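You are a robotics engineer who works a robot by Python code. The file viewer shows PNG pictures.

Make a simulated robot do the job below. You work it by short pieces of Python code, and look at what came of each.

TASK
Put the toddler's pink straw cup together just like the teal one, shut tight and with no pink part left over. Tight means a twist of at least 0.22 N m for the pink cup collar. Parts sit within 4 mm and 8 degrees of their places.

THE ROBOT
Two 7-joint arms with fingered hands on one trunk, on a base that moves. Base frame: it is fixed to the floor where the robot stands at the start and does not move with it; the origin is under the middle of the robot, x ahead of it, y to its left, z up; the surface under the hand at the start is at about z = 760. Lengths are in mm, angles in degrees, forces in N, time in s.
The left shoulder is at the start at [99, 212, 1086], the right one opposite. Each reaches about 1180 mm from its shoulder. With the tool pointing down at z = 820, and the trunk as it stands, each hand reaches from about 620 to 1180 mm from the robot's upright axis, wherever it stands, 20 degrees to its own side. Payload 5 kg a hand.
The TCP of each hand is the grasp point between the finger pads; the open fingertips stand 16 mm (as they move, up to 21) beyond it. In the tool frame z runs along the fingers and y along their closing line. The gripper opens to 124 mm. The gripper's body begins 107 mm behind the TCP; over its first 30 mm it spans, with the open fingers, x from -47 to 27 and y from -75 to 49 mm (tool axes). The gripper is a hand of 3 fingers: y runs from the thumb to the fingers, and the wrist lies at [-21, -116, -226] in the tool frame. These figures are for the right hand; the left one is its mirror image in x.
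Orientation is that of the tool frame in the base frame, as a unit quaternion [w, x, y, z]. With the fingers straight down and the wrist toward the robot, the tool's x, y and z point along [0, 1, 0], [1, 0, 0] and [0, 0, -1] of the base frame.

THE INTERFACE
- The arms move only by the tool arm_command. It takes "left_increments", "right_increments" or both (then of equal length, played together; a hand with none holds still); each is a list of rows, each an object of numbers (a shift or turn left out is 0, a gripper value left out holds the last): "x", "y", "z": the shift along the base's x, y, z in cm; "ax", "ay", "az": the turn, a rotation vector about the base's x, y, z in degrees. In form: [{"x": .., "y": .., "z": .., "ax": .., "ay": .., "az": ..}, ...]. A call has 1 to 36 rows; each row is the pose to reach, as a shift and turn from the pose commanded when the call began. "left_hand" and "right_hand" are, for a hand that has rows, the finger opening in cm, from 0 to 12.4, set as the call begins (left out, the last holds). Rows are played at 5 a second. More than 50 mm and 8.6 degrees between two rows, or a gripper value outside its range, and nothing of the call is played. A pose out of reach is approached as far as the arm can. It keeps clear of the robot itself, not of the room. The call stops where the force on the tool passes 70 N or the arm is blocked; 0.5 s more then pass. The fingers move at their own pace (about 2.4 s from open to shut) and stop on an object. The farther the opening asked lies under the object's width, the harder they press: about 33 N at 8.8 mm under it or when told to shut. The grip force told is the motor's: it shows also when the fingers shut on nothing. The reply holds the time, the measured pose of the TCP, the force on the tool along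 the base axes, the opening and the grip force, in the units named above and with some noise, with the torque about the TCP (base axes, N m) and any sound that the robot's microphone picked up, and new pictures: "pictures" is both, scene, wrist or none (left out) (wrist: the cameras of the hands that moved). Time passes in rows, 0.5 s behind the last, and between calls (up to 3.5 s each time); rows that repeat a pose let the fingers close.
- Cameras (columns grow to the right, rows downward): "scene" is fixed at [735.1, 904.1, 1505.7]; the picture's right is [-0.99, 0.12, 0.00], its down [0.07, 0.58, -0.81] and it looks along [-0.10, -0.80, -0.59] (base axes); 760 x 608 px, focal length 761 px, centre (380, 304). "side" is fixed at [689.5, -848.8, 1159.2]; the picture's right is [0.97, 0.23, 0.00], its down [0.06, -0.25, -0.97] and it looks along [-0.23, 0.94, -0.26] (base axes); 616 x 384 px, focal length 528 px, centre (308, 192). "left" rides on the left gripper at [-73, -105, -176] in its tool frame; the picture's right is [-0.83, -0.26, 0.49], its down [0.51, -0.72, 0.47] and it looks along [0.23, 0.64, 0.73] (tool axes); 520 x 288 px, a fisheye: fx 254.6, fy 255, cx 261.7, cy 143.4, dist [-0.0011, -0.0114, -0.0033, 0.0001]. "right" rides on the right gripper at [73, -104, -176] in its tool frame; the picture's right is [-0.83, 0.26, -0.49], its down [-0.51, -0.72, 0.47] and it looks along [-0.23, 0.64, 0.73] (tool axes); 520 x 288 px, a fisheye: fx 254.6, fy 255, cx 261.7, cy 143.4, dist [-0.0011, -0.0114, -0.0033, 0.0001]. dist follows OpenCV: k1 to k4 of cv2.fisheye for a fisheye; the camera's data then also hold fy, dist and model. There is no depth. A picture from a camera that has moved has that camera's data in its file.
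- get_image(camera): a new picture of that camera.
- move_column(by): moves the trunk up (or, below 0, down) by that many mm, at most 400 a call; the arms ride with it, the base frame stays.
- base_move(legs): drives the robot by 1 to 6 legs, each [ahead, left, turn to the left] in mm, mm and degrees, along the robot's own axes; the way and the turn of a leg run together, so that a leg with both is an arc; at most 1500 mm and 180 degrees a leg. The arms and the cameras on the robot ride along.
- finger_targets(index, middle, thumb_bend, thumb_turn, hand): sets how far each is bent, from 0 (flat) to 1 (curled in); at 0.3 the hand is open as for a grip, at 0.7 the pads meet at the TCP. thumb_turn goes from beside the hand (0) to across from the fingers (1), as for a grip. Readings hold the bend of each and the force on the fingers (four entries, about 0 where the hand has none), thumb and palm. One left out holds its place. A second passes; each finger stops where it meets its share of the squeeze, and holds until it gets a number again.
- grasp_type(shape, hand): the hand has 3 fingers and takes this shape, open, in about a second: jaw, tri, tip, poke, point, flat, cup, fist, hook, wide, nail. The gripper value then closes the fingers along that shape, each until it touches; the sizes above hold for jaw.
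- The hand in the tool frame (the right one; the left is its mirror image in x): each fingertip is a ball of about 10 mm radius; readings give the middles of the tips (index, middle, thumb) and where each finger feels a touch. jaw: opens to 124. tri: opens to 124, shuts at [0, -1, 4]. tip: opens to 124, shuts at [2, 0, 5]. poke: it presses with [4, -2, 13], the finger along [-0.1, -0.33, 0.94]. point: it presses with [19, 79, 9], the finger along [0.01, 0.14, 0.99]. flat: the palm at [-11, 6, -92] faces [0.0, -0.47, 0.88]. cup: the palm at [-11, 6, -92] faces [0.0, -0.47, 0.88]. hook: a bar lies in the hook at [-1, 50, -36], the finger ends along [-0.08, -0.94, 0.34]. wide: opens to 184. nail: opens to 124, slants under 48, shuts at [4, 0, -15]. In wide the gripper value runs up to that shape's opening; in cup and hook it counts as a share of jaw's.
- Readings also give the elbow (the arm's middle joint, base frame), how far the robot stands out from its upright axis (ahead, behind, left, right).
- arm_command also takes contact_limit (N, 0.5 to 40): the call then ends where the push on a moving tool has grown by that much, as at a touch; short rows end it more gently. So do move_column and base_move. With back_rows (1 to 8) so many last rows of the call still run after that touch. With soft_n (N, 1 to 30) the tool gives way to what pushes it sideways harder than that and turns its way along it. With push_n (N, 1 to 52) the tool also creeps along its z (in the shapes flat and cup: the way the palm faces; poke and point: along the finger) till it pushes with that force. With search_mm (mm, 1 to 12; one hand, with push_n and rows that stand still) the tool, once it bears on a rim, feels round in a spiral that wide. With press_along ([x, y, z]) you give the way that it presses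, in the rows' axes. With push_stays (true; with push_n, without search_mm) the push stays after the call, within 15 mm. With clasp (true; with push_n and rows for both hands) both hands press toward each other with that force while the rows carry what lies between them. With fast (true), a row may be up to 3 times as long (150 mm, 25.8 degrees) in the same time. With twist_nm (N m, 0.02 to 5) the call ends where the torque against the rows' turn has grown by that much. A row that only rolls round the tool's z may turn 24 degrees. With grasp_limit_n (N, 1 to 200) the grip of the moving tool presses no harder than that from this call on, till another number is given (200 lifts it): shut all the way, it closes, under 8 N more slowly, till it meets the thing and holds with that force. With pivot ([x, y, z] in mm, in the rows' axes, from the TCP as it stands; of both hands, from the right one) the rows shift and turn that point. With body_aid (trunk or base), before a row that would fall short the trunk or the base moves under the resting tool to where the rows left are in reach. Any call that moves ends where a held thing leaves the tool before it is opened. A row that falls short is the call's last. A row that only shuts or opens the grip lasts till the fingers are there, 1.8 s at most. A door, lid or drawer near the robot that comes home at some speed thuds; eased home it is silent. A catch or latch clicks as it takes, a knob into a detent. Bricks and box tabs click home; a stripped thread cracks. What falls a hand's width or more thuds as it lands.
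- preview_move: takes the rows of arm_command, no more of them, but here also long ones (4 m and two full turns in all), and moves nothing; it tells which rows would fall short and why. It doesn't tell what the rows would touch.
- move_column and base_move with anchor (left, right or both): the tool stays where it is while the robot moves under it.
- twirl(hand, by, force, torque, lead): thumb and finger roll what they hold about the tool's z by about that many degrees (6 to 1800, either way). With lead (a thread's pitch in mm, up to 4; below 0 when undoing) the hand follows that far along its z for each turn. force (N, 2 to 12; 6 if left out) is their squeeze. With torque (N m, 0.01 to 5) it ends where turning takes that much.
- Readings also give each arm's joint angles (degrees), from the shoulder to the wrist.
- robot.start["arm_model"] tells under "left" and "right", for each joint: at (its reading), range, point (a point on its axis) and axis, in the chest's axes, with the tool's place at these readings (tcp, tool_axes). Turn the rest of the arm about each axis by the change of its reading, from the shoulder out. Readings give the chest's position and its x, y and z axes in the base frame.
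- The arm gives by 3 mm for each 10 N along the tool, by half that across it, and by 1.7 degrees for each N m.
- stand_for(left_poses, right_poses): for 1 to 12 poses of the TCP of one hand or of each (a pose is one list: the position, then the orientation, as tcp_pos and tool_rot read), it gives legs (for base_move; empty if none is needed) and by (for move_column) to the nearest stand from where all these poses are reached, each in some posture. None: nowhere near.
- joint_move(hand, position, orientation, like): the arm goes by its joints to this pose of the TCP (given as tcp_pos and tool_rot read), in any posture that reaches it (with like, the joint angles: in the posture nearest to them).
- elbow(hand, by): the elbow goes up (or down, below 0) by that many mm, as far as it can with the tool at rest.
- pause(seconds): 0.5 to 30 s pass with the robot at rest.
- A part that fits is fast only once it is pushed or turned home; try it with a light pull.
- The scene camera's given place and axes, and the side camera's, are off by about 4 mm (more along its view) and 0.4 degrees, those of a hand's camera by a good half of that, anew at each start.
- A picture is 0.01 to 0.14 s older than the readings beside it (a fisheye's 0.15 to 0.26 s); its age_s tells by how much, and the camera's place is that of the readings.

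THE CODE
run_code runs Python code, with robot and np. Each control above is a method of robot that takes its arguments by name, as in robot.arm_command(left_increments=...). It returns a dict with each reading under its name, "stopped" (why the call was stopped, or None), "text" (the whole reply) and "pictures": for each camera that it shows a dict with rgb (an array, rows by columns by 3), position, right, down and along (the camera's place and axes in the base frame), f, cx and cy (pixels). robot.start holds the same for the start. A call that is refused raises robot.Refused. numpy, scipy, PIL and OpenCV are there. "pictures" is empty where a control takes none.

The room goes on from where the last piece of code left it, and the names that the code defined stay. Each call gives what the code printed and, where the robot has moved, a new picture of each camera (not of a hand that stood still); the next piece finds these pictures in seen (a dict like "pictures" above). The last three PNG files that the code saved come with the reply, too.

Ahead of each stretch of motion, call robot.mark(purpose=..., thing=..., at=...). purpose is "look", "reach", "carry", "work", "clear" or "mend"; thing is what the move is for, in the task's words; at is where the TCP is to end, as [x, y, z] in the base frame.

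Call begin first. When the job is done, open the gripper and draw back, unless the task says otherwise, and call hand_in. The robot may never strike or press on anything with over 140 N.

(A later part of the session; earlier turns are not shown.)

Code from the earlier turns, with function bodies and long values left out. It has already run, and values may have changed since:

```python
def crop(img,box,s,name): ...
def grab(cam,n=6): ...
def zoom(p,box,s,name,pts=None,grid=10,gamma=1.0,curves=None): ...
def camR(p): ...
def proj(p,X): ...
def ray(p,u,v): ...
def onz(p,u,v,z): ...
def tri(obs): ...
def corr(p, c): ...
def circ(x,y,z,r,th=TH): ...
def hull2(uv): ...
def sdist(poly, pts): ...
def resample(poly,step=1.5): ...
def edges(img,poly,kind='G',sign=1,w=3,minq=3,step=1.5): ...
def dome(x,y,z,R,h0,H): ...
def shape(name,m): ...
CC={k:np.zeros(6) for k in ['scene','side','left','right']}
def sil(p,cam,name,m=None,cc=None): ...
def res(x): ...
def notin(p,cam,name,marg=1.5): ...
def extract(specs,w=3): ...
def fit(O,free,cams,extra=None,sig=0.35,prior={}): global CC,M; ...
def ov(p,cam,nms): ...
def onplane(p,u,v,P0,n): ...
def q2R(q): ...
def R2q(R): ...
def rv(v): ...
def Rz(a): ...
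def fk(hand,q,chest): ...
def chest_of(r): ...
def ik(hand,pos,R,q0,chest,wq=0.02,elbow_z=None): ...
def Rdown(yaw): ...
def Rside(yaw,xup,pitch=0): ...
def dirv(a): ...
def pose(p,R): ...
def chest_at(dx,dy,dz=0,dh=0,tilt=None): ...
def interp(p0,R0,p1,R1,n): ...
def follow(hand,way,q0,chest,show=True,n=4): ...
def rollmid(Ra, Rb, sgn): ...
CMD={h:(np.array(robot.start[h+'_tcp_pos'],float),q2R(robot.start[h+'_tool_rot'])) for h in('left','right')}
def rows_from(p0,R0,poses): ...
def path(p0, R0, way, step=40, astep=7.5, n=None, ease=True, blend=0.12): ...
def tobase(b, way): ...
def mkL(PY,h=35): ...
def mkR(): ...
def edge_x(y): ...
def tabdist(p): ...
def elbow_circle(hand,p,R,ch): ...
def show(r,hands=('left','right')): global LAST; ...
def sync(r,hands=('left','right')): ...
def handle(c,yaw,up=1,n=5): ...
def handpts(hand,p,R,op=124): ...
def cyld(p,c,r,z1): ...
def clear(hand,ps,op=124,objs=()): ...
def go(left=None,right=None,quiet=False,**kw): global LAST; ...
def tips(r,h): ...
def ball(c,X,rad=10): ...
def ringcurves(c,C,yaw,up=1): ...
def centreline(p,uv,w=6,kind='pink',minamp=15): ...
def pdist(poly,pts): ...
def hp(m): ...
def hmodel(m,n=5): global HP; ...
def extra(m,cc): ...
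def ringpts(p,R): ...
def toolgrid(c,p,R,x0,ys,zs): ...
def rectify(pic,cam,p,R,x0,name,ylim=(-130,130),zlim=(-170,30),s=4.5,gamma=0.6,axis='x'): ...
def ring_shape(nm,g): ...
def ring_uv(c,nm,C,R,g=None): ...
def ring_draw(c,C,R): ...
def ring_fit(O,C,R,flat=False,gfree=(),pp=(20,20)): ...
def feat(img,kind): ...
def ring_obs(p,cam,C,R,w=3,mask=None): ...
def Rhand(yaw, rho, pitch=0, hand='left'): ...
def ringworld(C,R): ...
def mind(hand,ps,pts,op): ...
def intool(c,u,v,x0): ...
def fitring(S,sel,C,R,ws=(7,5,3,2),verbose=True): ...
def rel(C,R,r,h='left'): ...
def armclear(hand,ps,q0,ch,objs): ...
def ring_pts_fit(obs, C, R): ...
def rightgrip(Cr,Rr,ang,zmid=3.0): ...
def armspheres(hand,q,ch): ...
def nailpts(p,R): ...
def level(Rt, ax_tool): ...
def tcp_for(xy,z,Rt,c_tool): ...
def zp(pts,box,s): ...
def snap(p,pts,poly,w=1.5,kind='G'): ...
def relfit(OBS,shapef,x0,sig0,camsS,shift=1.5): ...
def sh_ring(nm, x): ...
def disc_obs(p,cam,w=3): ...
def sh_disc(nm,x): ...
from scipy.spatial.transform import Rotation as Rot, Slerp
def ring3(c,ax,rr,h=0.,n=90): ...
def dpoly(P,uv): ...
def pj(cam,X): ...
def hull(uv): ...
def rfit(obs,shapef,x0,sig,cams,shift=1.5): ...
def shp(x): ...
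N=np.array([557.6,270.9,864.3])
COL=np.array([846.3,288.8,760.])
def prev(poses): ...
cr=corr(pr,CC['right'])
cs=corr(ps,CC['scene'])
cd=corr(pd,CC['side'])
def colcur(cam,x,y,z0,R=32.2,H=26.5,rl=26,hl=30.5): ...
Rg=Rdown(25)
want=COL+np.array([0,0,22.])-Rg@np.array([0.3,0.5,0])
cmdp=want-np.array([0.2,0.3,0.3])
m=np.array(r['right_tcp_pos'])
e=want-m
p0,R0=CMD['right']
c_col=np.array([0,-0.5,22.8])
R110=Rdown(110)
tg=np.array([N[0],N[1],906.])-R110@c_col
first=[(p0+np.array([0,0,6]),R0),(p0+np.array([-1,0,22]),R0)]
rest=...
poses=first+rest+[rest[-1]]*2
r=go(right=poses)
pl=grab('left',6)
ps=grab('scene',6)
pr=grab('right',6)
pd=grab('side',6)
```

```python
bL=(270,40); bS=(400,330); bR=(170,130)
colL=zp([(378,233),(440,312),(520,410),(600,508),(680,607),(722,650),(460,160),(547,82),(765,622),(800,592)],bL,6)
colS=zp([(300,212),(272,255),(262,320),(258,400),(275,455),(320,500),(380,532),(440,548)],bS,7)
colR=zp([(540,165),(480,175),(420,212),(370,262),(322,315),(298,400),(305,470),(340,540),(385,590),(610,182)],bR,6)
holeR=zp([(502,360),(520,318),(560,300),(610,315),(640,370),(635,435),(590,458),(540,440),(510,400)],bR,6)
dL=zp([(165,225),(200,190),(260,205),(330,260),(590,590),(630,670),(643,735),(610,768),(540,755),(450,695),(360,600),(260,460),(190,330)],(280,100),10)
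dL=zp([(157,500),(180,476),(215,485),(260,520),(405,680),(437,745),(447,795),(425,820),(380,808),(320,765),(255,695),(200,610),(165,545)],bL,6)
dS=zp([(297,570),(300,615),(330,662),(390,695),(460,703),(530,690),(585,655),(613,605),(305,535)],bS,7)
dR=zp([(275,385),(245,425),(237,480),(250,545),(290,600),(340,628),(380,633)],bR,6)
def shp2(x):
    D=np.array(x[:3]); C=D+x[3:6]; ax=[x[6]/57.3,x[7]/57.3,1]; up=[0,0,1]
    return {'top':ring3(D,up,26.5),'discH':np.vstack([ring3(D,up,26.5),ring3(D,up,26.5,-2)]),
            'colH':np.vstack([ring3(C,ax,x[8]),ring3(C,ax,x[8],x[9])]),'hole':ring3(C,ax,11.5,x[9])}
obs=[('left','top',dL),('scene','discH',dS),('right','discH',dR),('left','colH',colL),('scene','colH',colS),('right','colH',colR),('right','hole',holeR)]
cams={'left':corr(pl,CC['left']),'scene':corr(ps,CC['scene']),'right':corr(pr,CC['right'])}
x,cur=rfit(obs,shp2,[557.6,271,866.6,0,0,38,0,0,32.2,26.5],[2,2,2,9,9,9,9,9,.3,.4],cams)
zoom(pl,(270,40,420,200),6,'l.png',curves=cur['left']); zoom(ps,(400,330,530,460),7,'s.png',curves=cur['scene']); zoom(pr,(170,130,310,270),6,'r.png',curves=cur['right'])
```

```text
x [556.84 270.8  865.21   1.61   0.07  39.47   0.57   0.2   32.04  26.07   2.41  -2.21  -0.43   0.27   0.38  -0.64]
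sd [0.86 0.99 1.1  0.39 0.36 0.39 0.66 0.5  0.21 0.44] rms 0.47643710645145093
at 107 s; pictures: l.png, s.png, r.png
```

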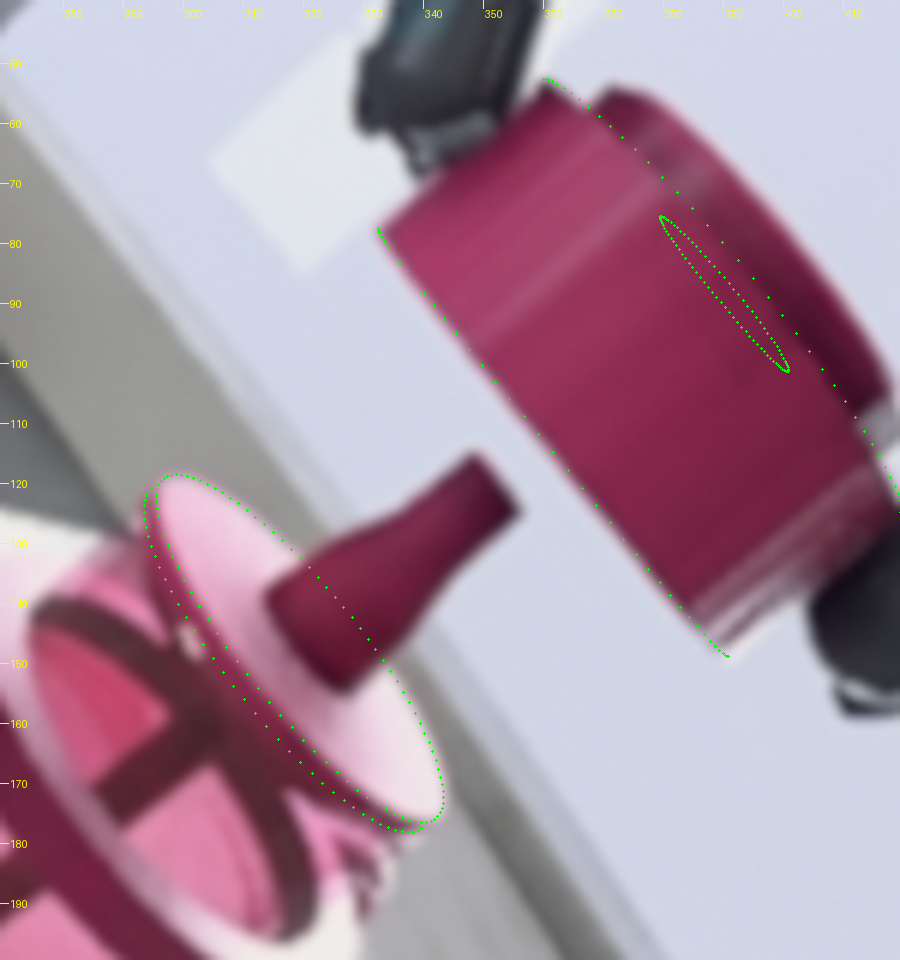

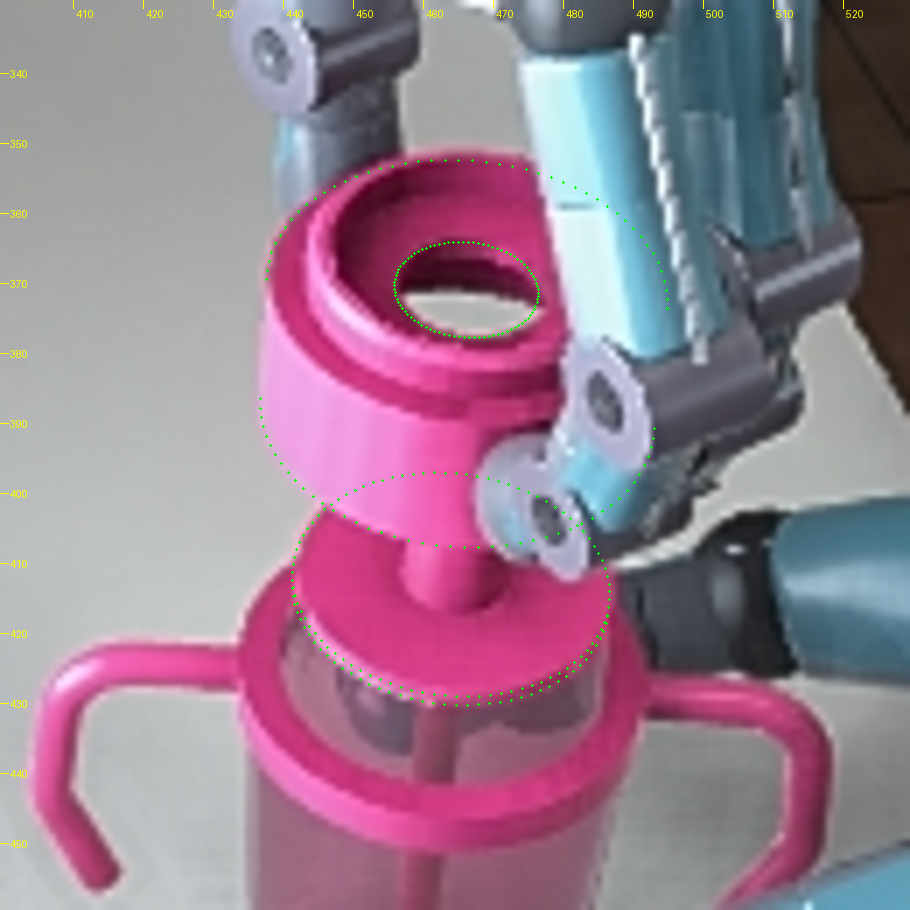

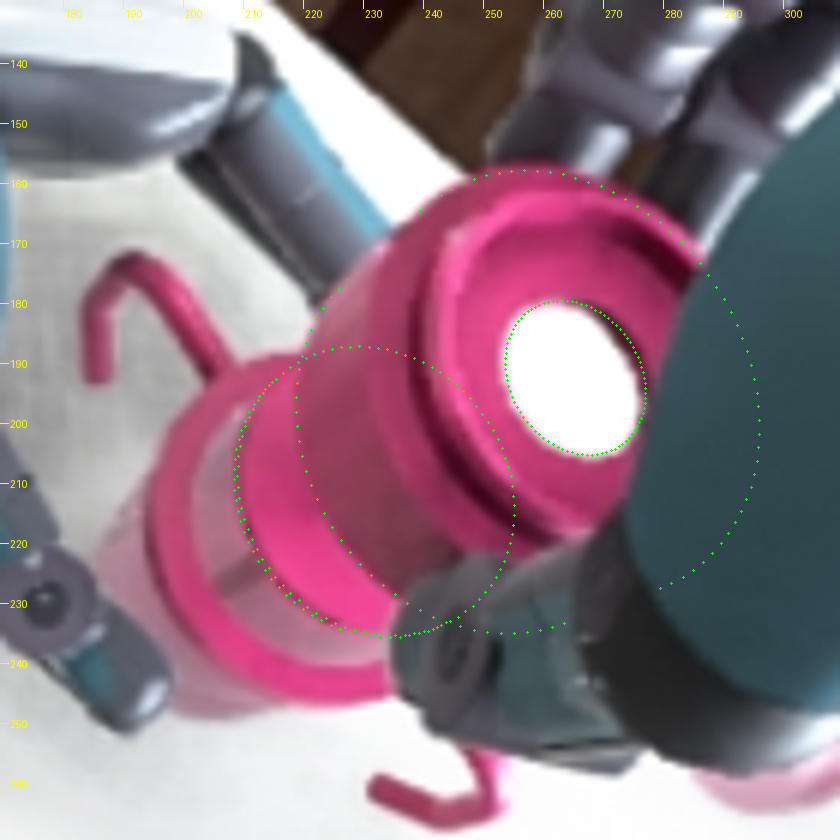

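```python
p0,R0=CMD['right']
d=np.array([-1.4,-0.2,-35.5])
poses=[(p0+d*np.array([min(1,2*s),min(1,2*s),s]),R0) for s in (0.2,0.45,0.7,0.88,1,1)]
r=go(right=poses)
pl=grab('left',6); ps=grab('scene',6); pr=grab('right',6); pd=grab('side',6)
bL=(270,70); bS=(410,350); bR=(190,140)
zoom(pl,(270,70,400,210),7,'l.png'); zoom(ps,(410,350,530,460),8,'s.png'); zoom(pr,(190,140,300,260),8,'r.png')
```

```text
right meas-cmd [ 1.3  0.8 -1.1] [0.23 0.04 0.17]
stopped: None t 108.5
   right_tcp_pos: [557.3, 272.0, 892.2]
   right_tool_rot: [0.0, -0.175, 0.984, 0.002]
   right_contact_force: [1.0, -0.8, 0.5]
   right_torque: [-0.01, 0.0, 0.01]
   right_width: 55.9
   right_grasp_force: 14.8
   right_shape: tri
   right_bend: [0.52, 0.52, 0.52, 1.0]
   right_finger forces: [6.9, 7.0, 0.1, 0.0, 13.7, 0.1]
   right_fingertips: [[11.8, 37.0, 5.1], [-11.7, 38.0, 5.3], [0.0, -40.8, 3.7]]
   right_touch: [[9.6, 29.9, 4.3], [-8.9, 31.6, 4.1], [0.7, -32.9, 3.8]]
   right_joint angles: [107.7, 20.3, -55.9, 79.1, 95.8, -88.6, -49.0]
   right_elbow: [353.6, -155.6, 965.0]
   right joints allow a turn about the tool's z of: [220.0, -120.0]
   robot x, y, heading: [-223.7, 127.4, 6.7]
   chest position: [-139.9, 138.6, 1100.1]
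at 109 s; pictures: scene, right, side, l.png, s.png, r.png
```

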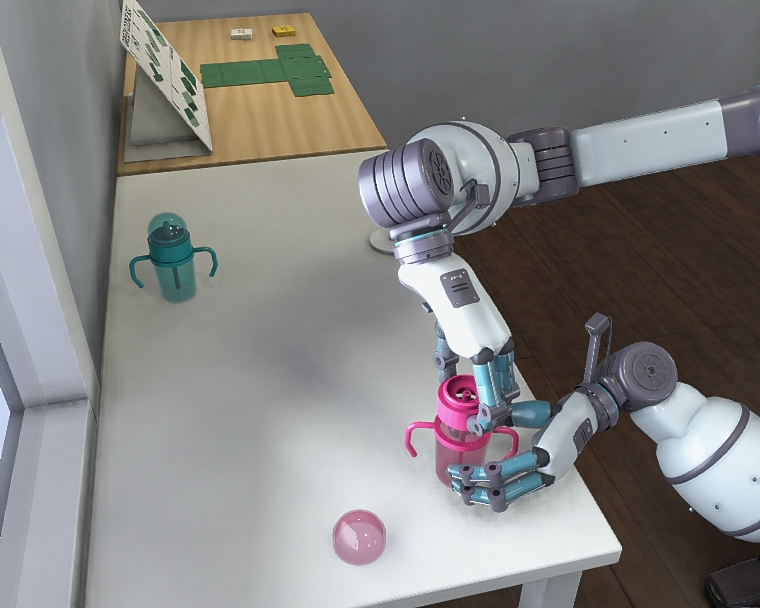

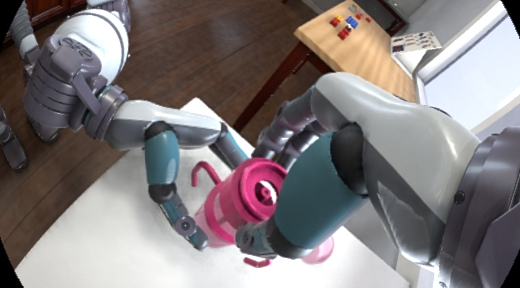

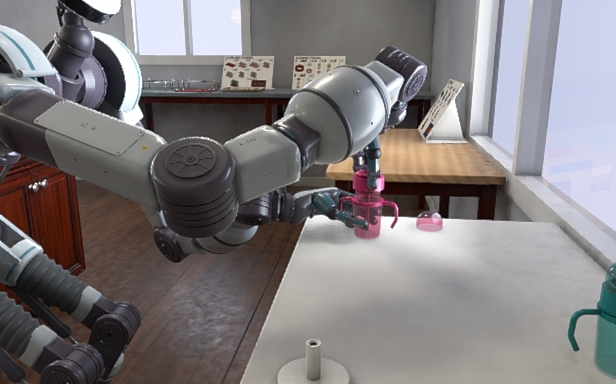

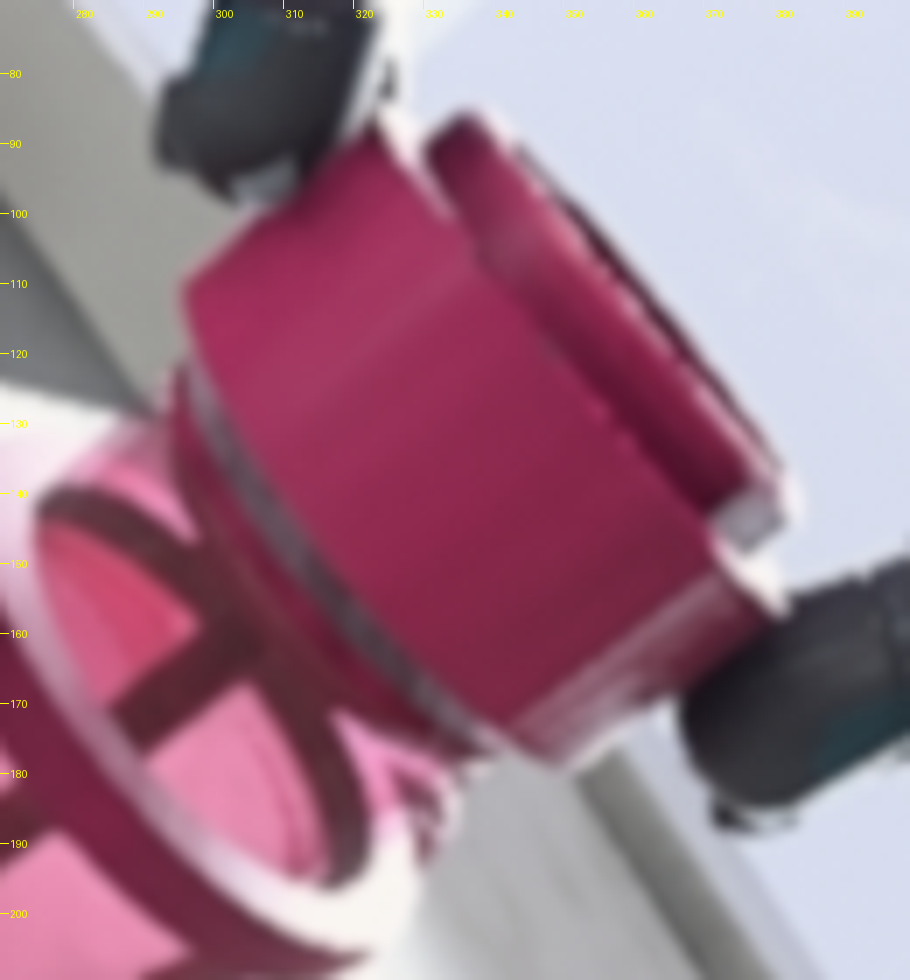

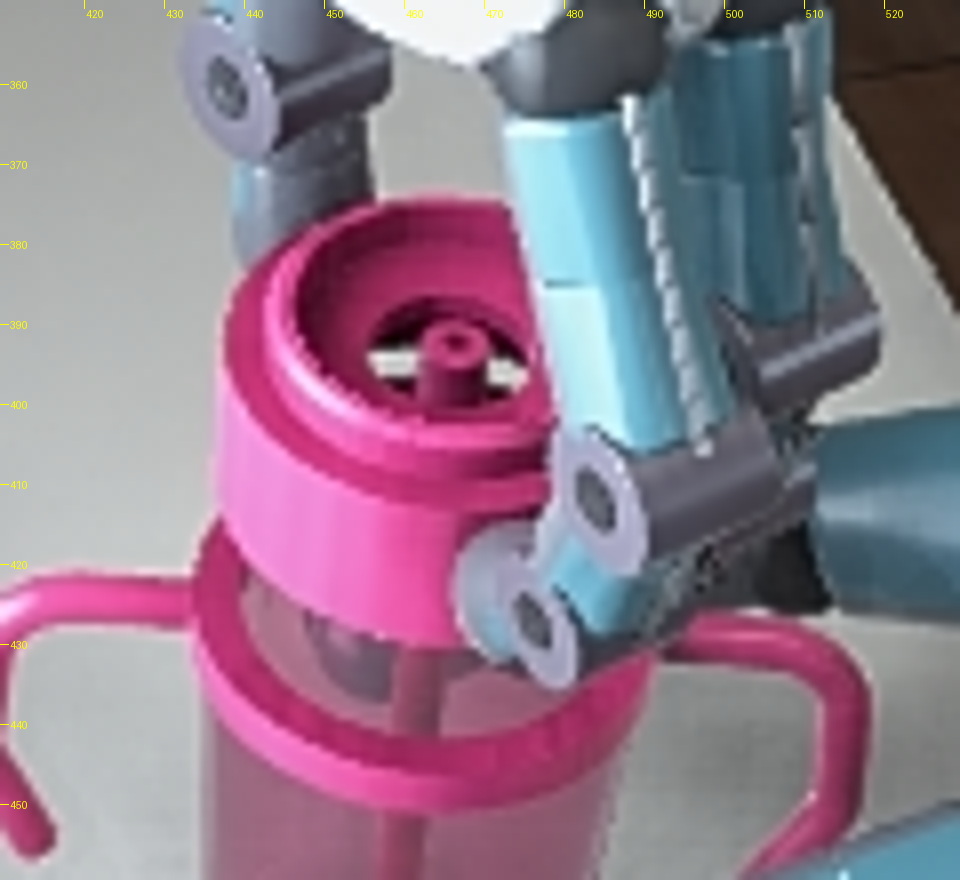

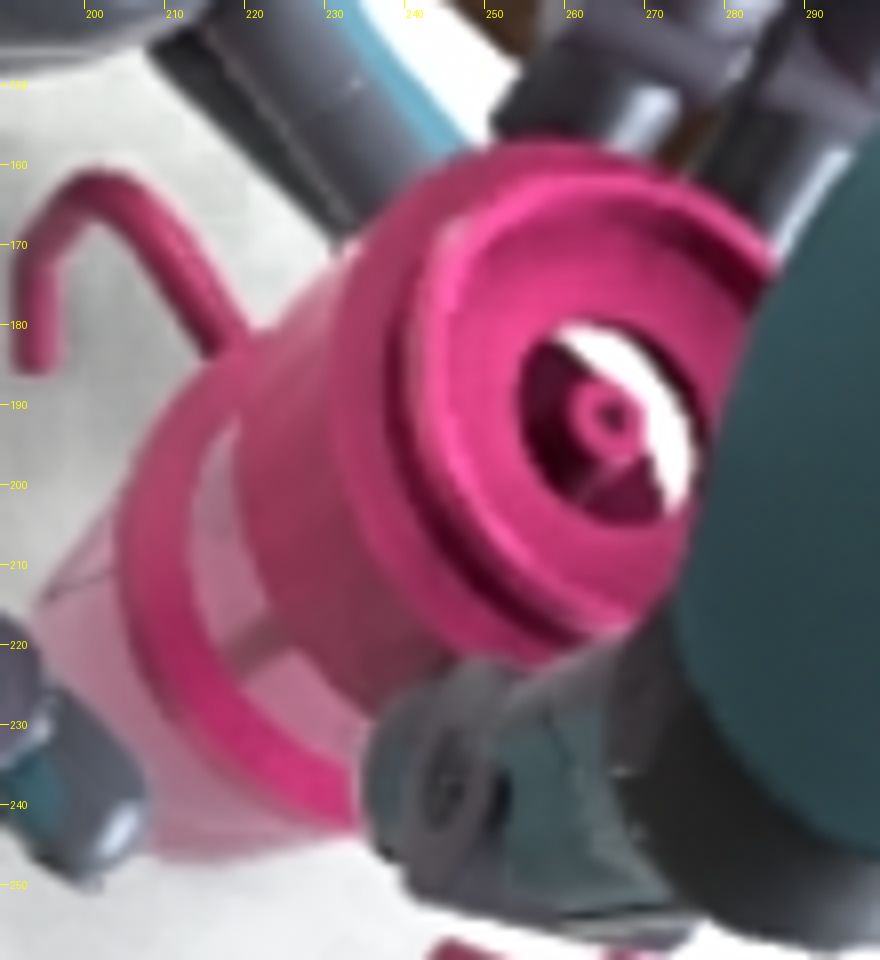

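```python
colL=zp([(183,292),(195,360),(235,445),(300,545),(380,645),(460,715),(530,762),(560,770),(240,232),(378,122),(630,722),(785,605)],bL,7)
colS=zp([(262,255),(230,300),(220,380),(216,480),(228,545),(270,595),(330,630),(400,647),(450,648)],bS,8)
colR=zp([(540,140),(470,150),(400,190),(350,248),(280,315),(240,410),(235,480),(258,580),(310,665),(365,715),(640,160)],bR,8)
holeR=zp([(518,400),(530,350),(575,322),(640,340),(690,400),(697,470),(660,522),(590,518),(535,470)],bR,8)
holeS=zp([(365,355),(385,315),(440,297),(500,312),(528,365),(500,408),(450,422),(395,402)],bS,8)
def shp3(x):
    S=shp2(x); D=np.array(x[:3]); S['sp']=ring3(D+np.array([x[10],x[11],x[12]]),[0,0,1],4.7); return S
spS=zp([(422,345),(435,322),(458,317),(482,328),(490,350),(470,368),(440,367)],bS,8)
spR=zp([(570,410),(585,380),(612,378),(640,400),(645,432),(622,457),(590,448)],bR,8)
obs=[('left','top',dL),('scene','discH',dS),('left','colH',colL),('scene','colH',colS),('right','colH',colR),('right','hole',holeR),('scene','hole',holeS),('scene','sp',spS),('right','sp',spR)]
cams={'left':corr(pl,CC['left']),'scene':corr(ps,CC['scene']),'right':corr(pr,CC['right'])}
x,cur=rfit(obs,shp3,[557.6,271,866.6,0,0,4,0,0,32.2,26.5,0,0,30.5],[2,2,2,9,9,9,9,9,.3,.4,.5,.5,.7],cams)
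zoom(pl,(270,70,400,210),7,'l.png',curves=cur['left']); zoom(ps,(410,350,530,460),8,'s.png',curves=cur['scene']); zoom(pr,(190,140,300,260),8,'r.png',curves=cur['right'])
```

```text
x [556.65 270.66 864.93   0.72   0.1    3.87   0.66   1.42  32.39  26.4   -0.02  -0.16  31.79   3.04  -2.18  -0.23   0.08  -0.32  -0.67]
sd [0.83 0.98 1.1  0.44 0.41 0.34 0.71 0.63 0.19 0.31 0.34 0.36 0.5 ] rms 0.492256738937627
at 109 s; pictures: l.png, s.png, r.png
```

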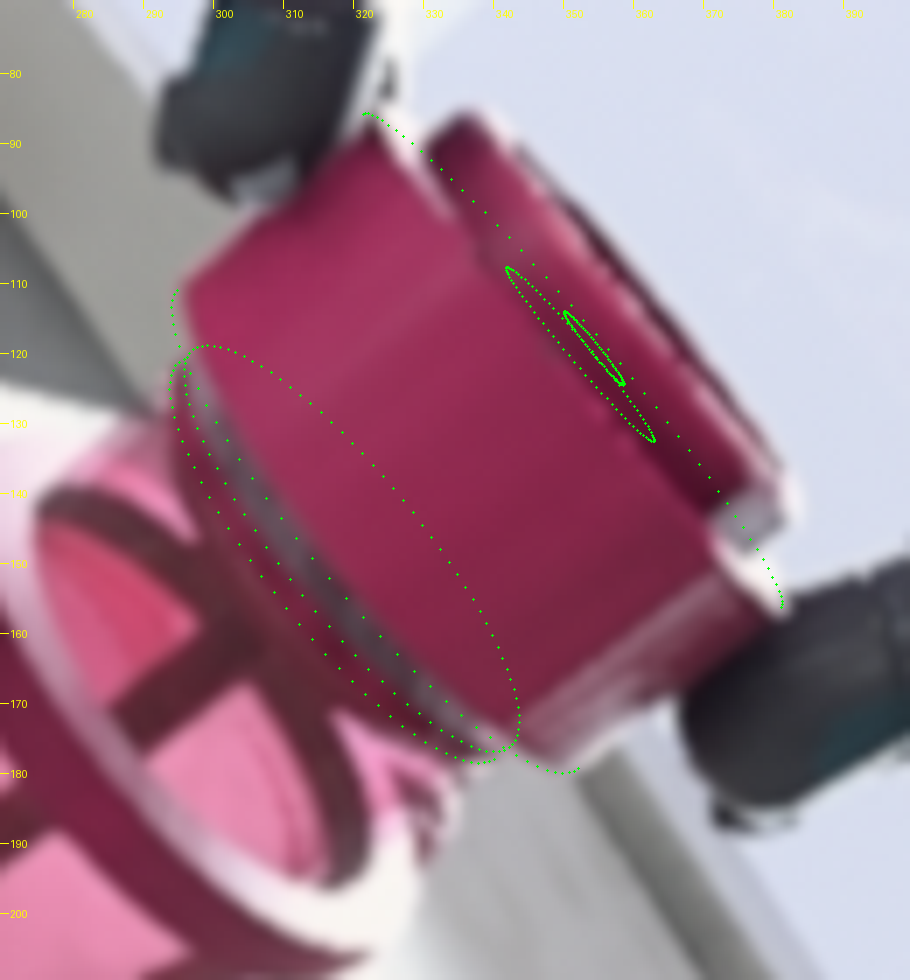

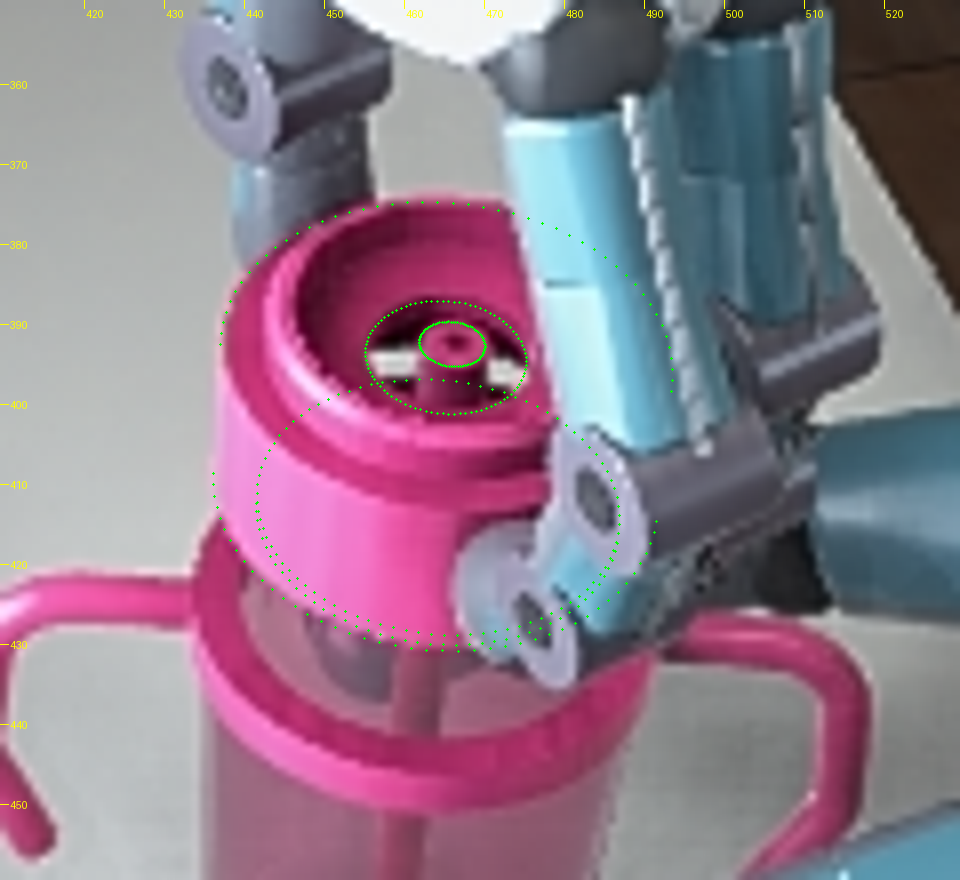

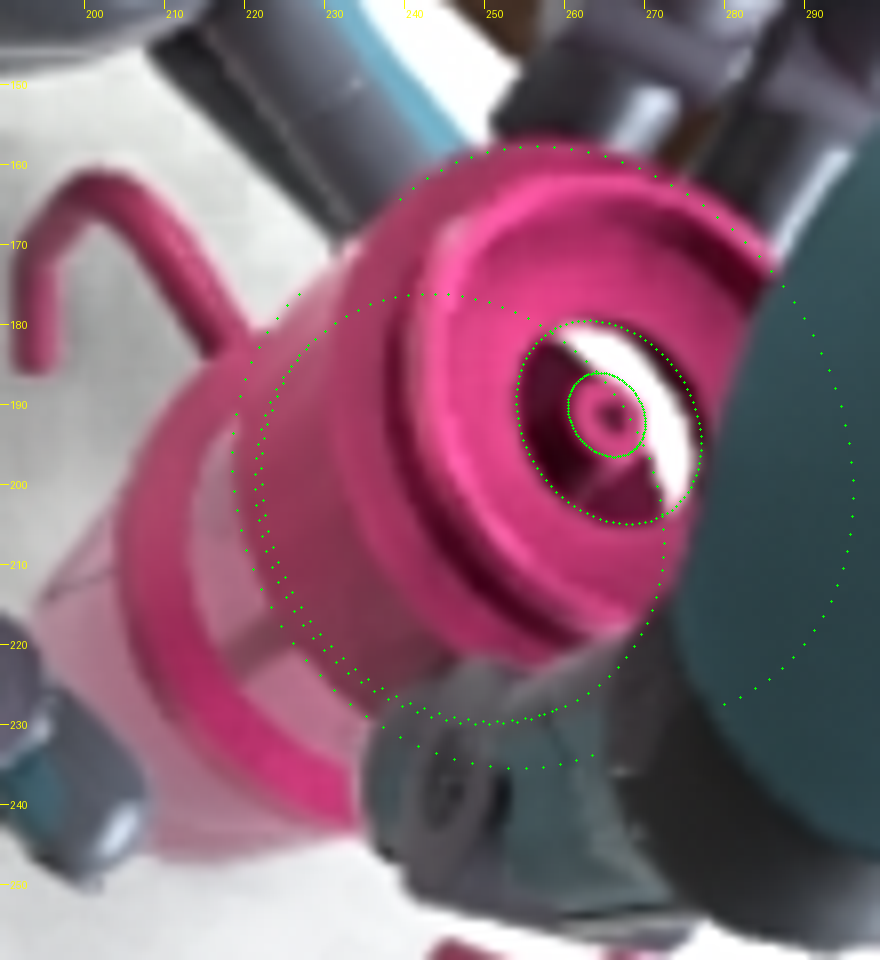

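```python
p0,R0=CMD['right']
poses=[(p0+np.array([-0.7*min(1,(k+1)/2),-0.5*min(1,(k+1)/2),-dz]),R0) for k,dz in enumerate([1.5,3,5,7,9,11,13,15,17,19,21,23,25,27])]
r=go(right=poses,contact_limit=3.5)
print(r['left_contact_force'] if 'left_contact_force' in r else None, [l for l in r['text'].split('\n') if 'sound' in l or 'hear' in l])
pl=grab('left',6); ps=grab('scene',6); pr=grab('right',6); pd=grab('side',6)
bL=(250,80); bS=(410,360); bR=(190,140)
zoom(pl,(250,80,380,220),7,'l.png'); zoom(ps,(410,360,530,470),8,'s.png'); zoom(pr,(190,140,300,260),8,'r.png')
```

```text
right meas-cmd [-0.3  0.8  8.7] [ 0.13 -0.09  0.17]
  (synced)
stopped: stopped in row 12 (right hand): the force on the tool changed by as much as was asked; the commanded pose now lies on the row's line, as far along as the tool got t 111.4
   right_tcp_pos: [555.0, 271.5, 875.0]
   right_tool_rot: [0.001, -0.175, 0.984, 0.001]
   right_contact_force: [0.5, 0.1, 0.0]
   right_torque: [-0.02, -0.03, -0.02]
   right_width: 55.8
   right_grasp_force: 14.7
   right_shape: tri
   right_bend: [0.52, 0.52, 0.52, 1.0]
   right_finger forces: [6.9, 7.4, 0.1, 0.0, 14.3, 0.0]
   right_fingertips: [[11.8, 37.0, 5.1], [-11.7, 38.0, 5.3], [0.0, -40.8, 3.7]]
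   right_touch: [[9.9, 30.1, 4.9], [-8.8, 30.5, 4.7], [-1.1, -33.3, 3.9]]
   right_joint angles: [106.4, 20.5, -56.1, 79.5, 94.9, -87.8, -49.6]
   right_elbow: [353.4, -153.2, 953.5]
   right joints allow a turn about the tool's z of: [230.0, -120.0]
   robot x, y, heading: [-223.7, 127.4, 6.7]
   chest position: [-140.0, 138.6, 1100.1]
   stopped in row 12 (right hand): the force on the tool changed by as much as was asked; the commanded pose now lies on the row's line, as far along as the tool got
[-0.4, 0.3, 0.8] []
at 111 s; pictures: scene, right, side, l.png, s.png, r.png
```

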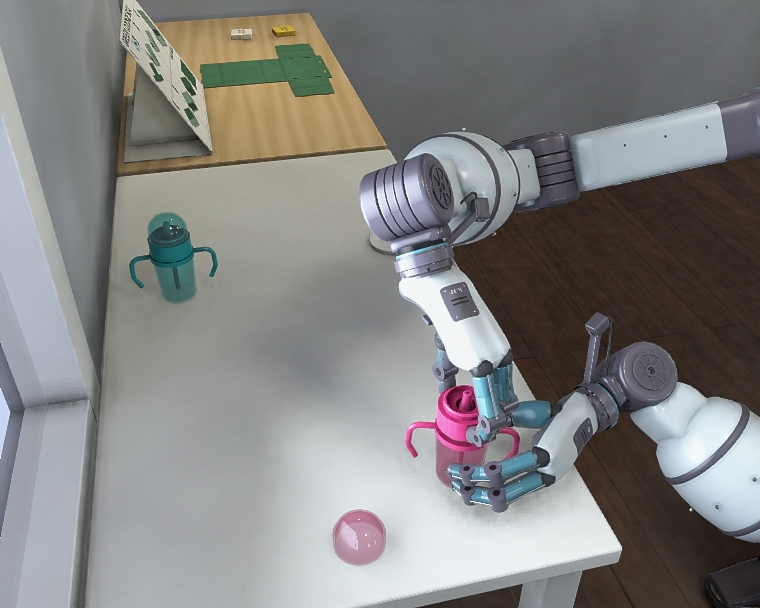

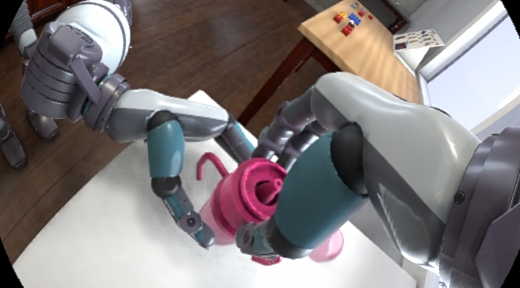

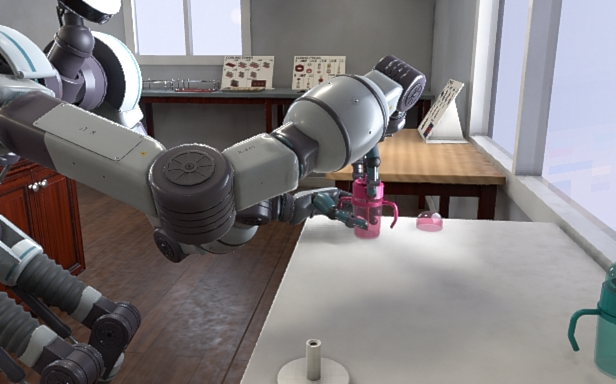

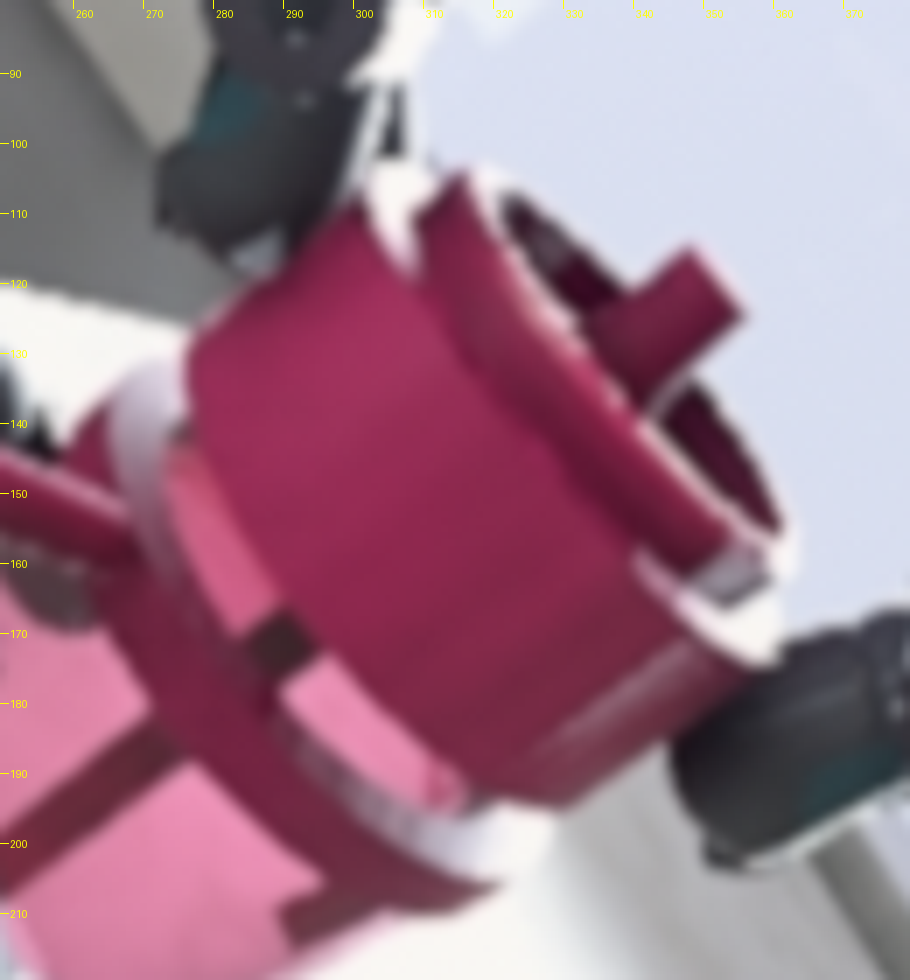

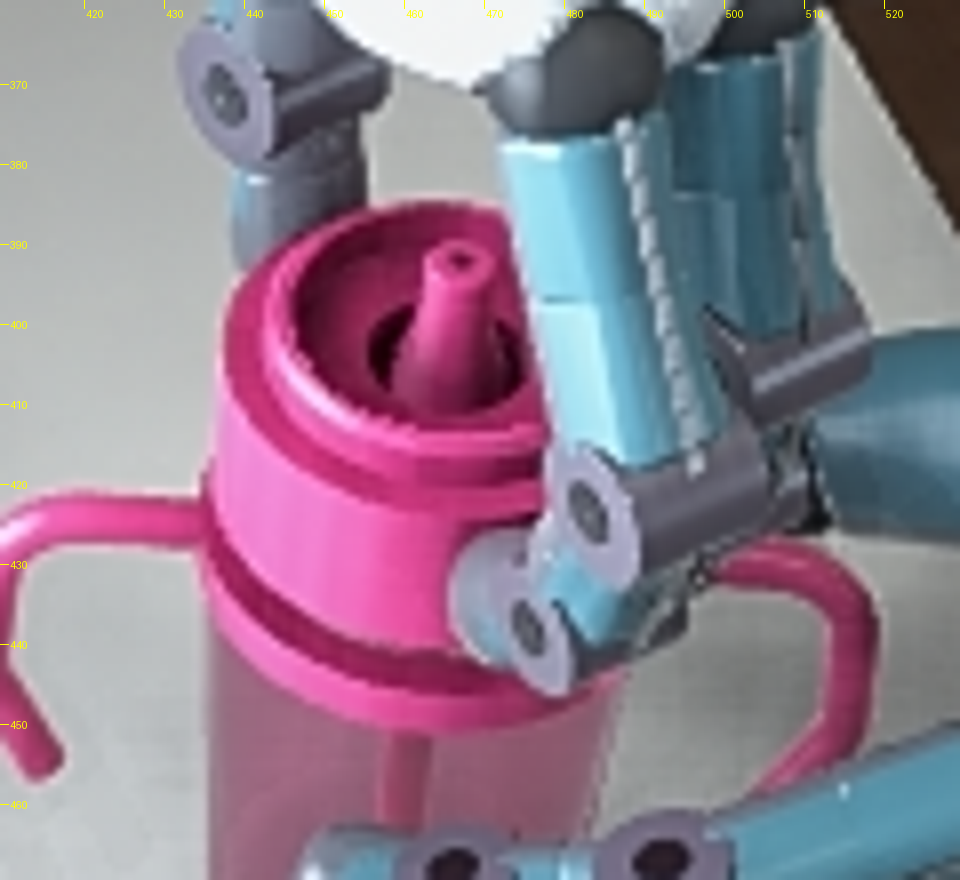

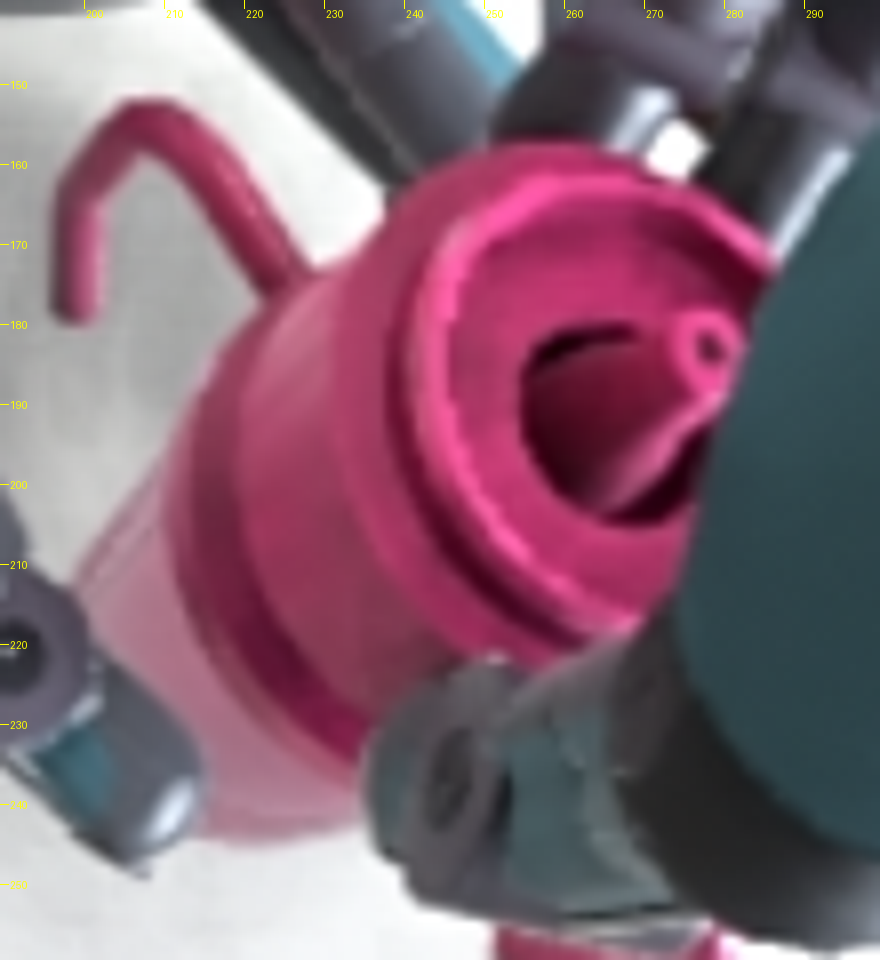

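```python
c_ax=np.array([0,-0.8,0.])
def turnposes(angs,dz=None):
    p0,R0=CMD['right']; A=p0+R0@c_ax
    out=[]
    for k,a_ in enumerate(angs):
        R=Rot.from_rotvec([0,0,np.radians(a_)]).as_matrix()@R0
        out.append((A-R@c_ax+np.array([0,0,0 if dz is None else dz[k]]),R))
    return out
def yawof(r): 
    R=q2R(r['right_tool_rot']); return np.degrees(np.arctan2(R[1,1],R[0,1]))
def brief(r):
    keep=('t:','sound','stopped','left_tcp_pos','left_contact','left_torque','left_mean','right_tcp_pos','right_contact','right_mean','right_torque','right_width','right_finger forces','right_touch','left_touch','right_joint','right joints')
    for l in r['text'].split('\n'):
        if l.startswith(keep) or not (l.startswith('left') or l.startswith('right') or l.startswith('chest') or l.startswith('robot') or l.startswith('stands') or l.startswith('trunk')): print('  ',l)
    print('   yaw',round(yawof(r),1))
angs=-np.r_[3,8,np.arange(15,181,7.5),184]
robot.mark(purpose='work',thing='pink cup collar',at=[555.,271.5,872.])
r=go(right=turnposes(angs),push_n=4,twist_nm=0.12,quiet=True); brief(r)
pl=grab('left',6); ps=grab('scene',6); pr=grab('right',6)
zoom(pl,(250,80,380,220),7,'l.png'); zoom(ps,(390,360,540,490),6,'s.png'); zoom(pr,(190,140,300,260),8,'r.png')
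```

```text
right meas-cmd [ 0.2  1.3 -1.4] [ 0.03 -0.23 -0.07]
  (synced)
   t: 117.0
   left_tcp_pos: [556.7, 271.9, 799.1]
   left_contact_force: [-1.4, 0.0, 0.3]
   left_torque: [0.01, 0.03, -0.04]
   left_touch: [[-7.4, 28.4, 2.9], [15.3, 29.4, 5.3], [-0.6, -31.6, 1.9]]
   right_tcp_pos: [555.7, 271.3, 873.6]
   right_contact_force: [0.7, 0.9, 3.2]
   right_torque: [0.02, 0.0, -0.01]
   right_width: 55.8
   right_finger forces: [8.4, 7.2, 0.0, 0.1, 15.3, 0.0]
   right_touch: [[9.9, 30.1, 4.5], [-9.5, 30.9, 4.0], [1.5, -33.3, 2.6]]
   right_joint angles: [132.9, 8.3, -98.5, 80.6, 79.5, -116.2, 148.6]
   right joints allow a turn about the tool's z of: [30.0, -300.0]
   yaw -73.9
at 117 s; pictures: scene, right, side, l.png, s.png, r.png
```

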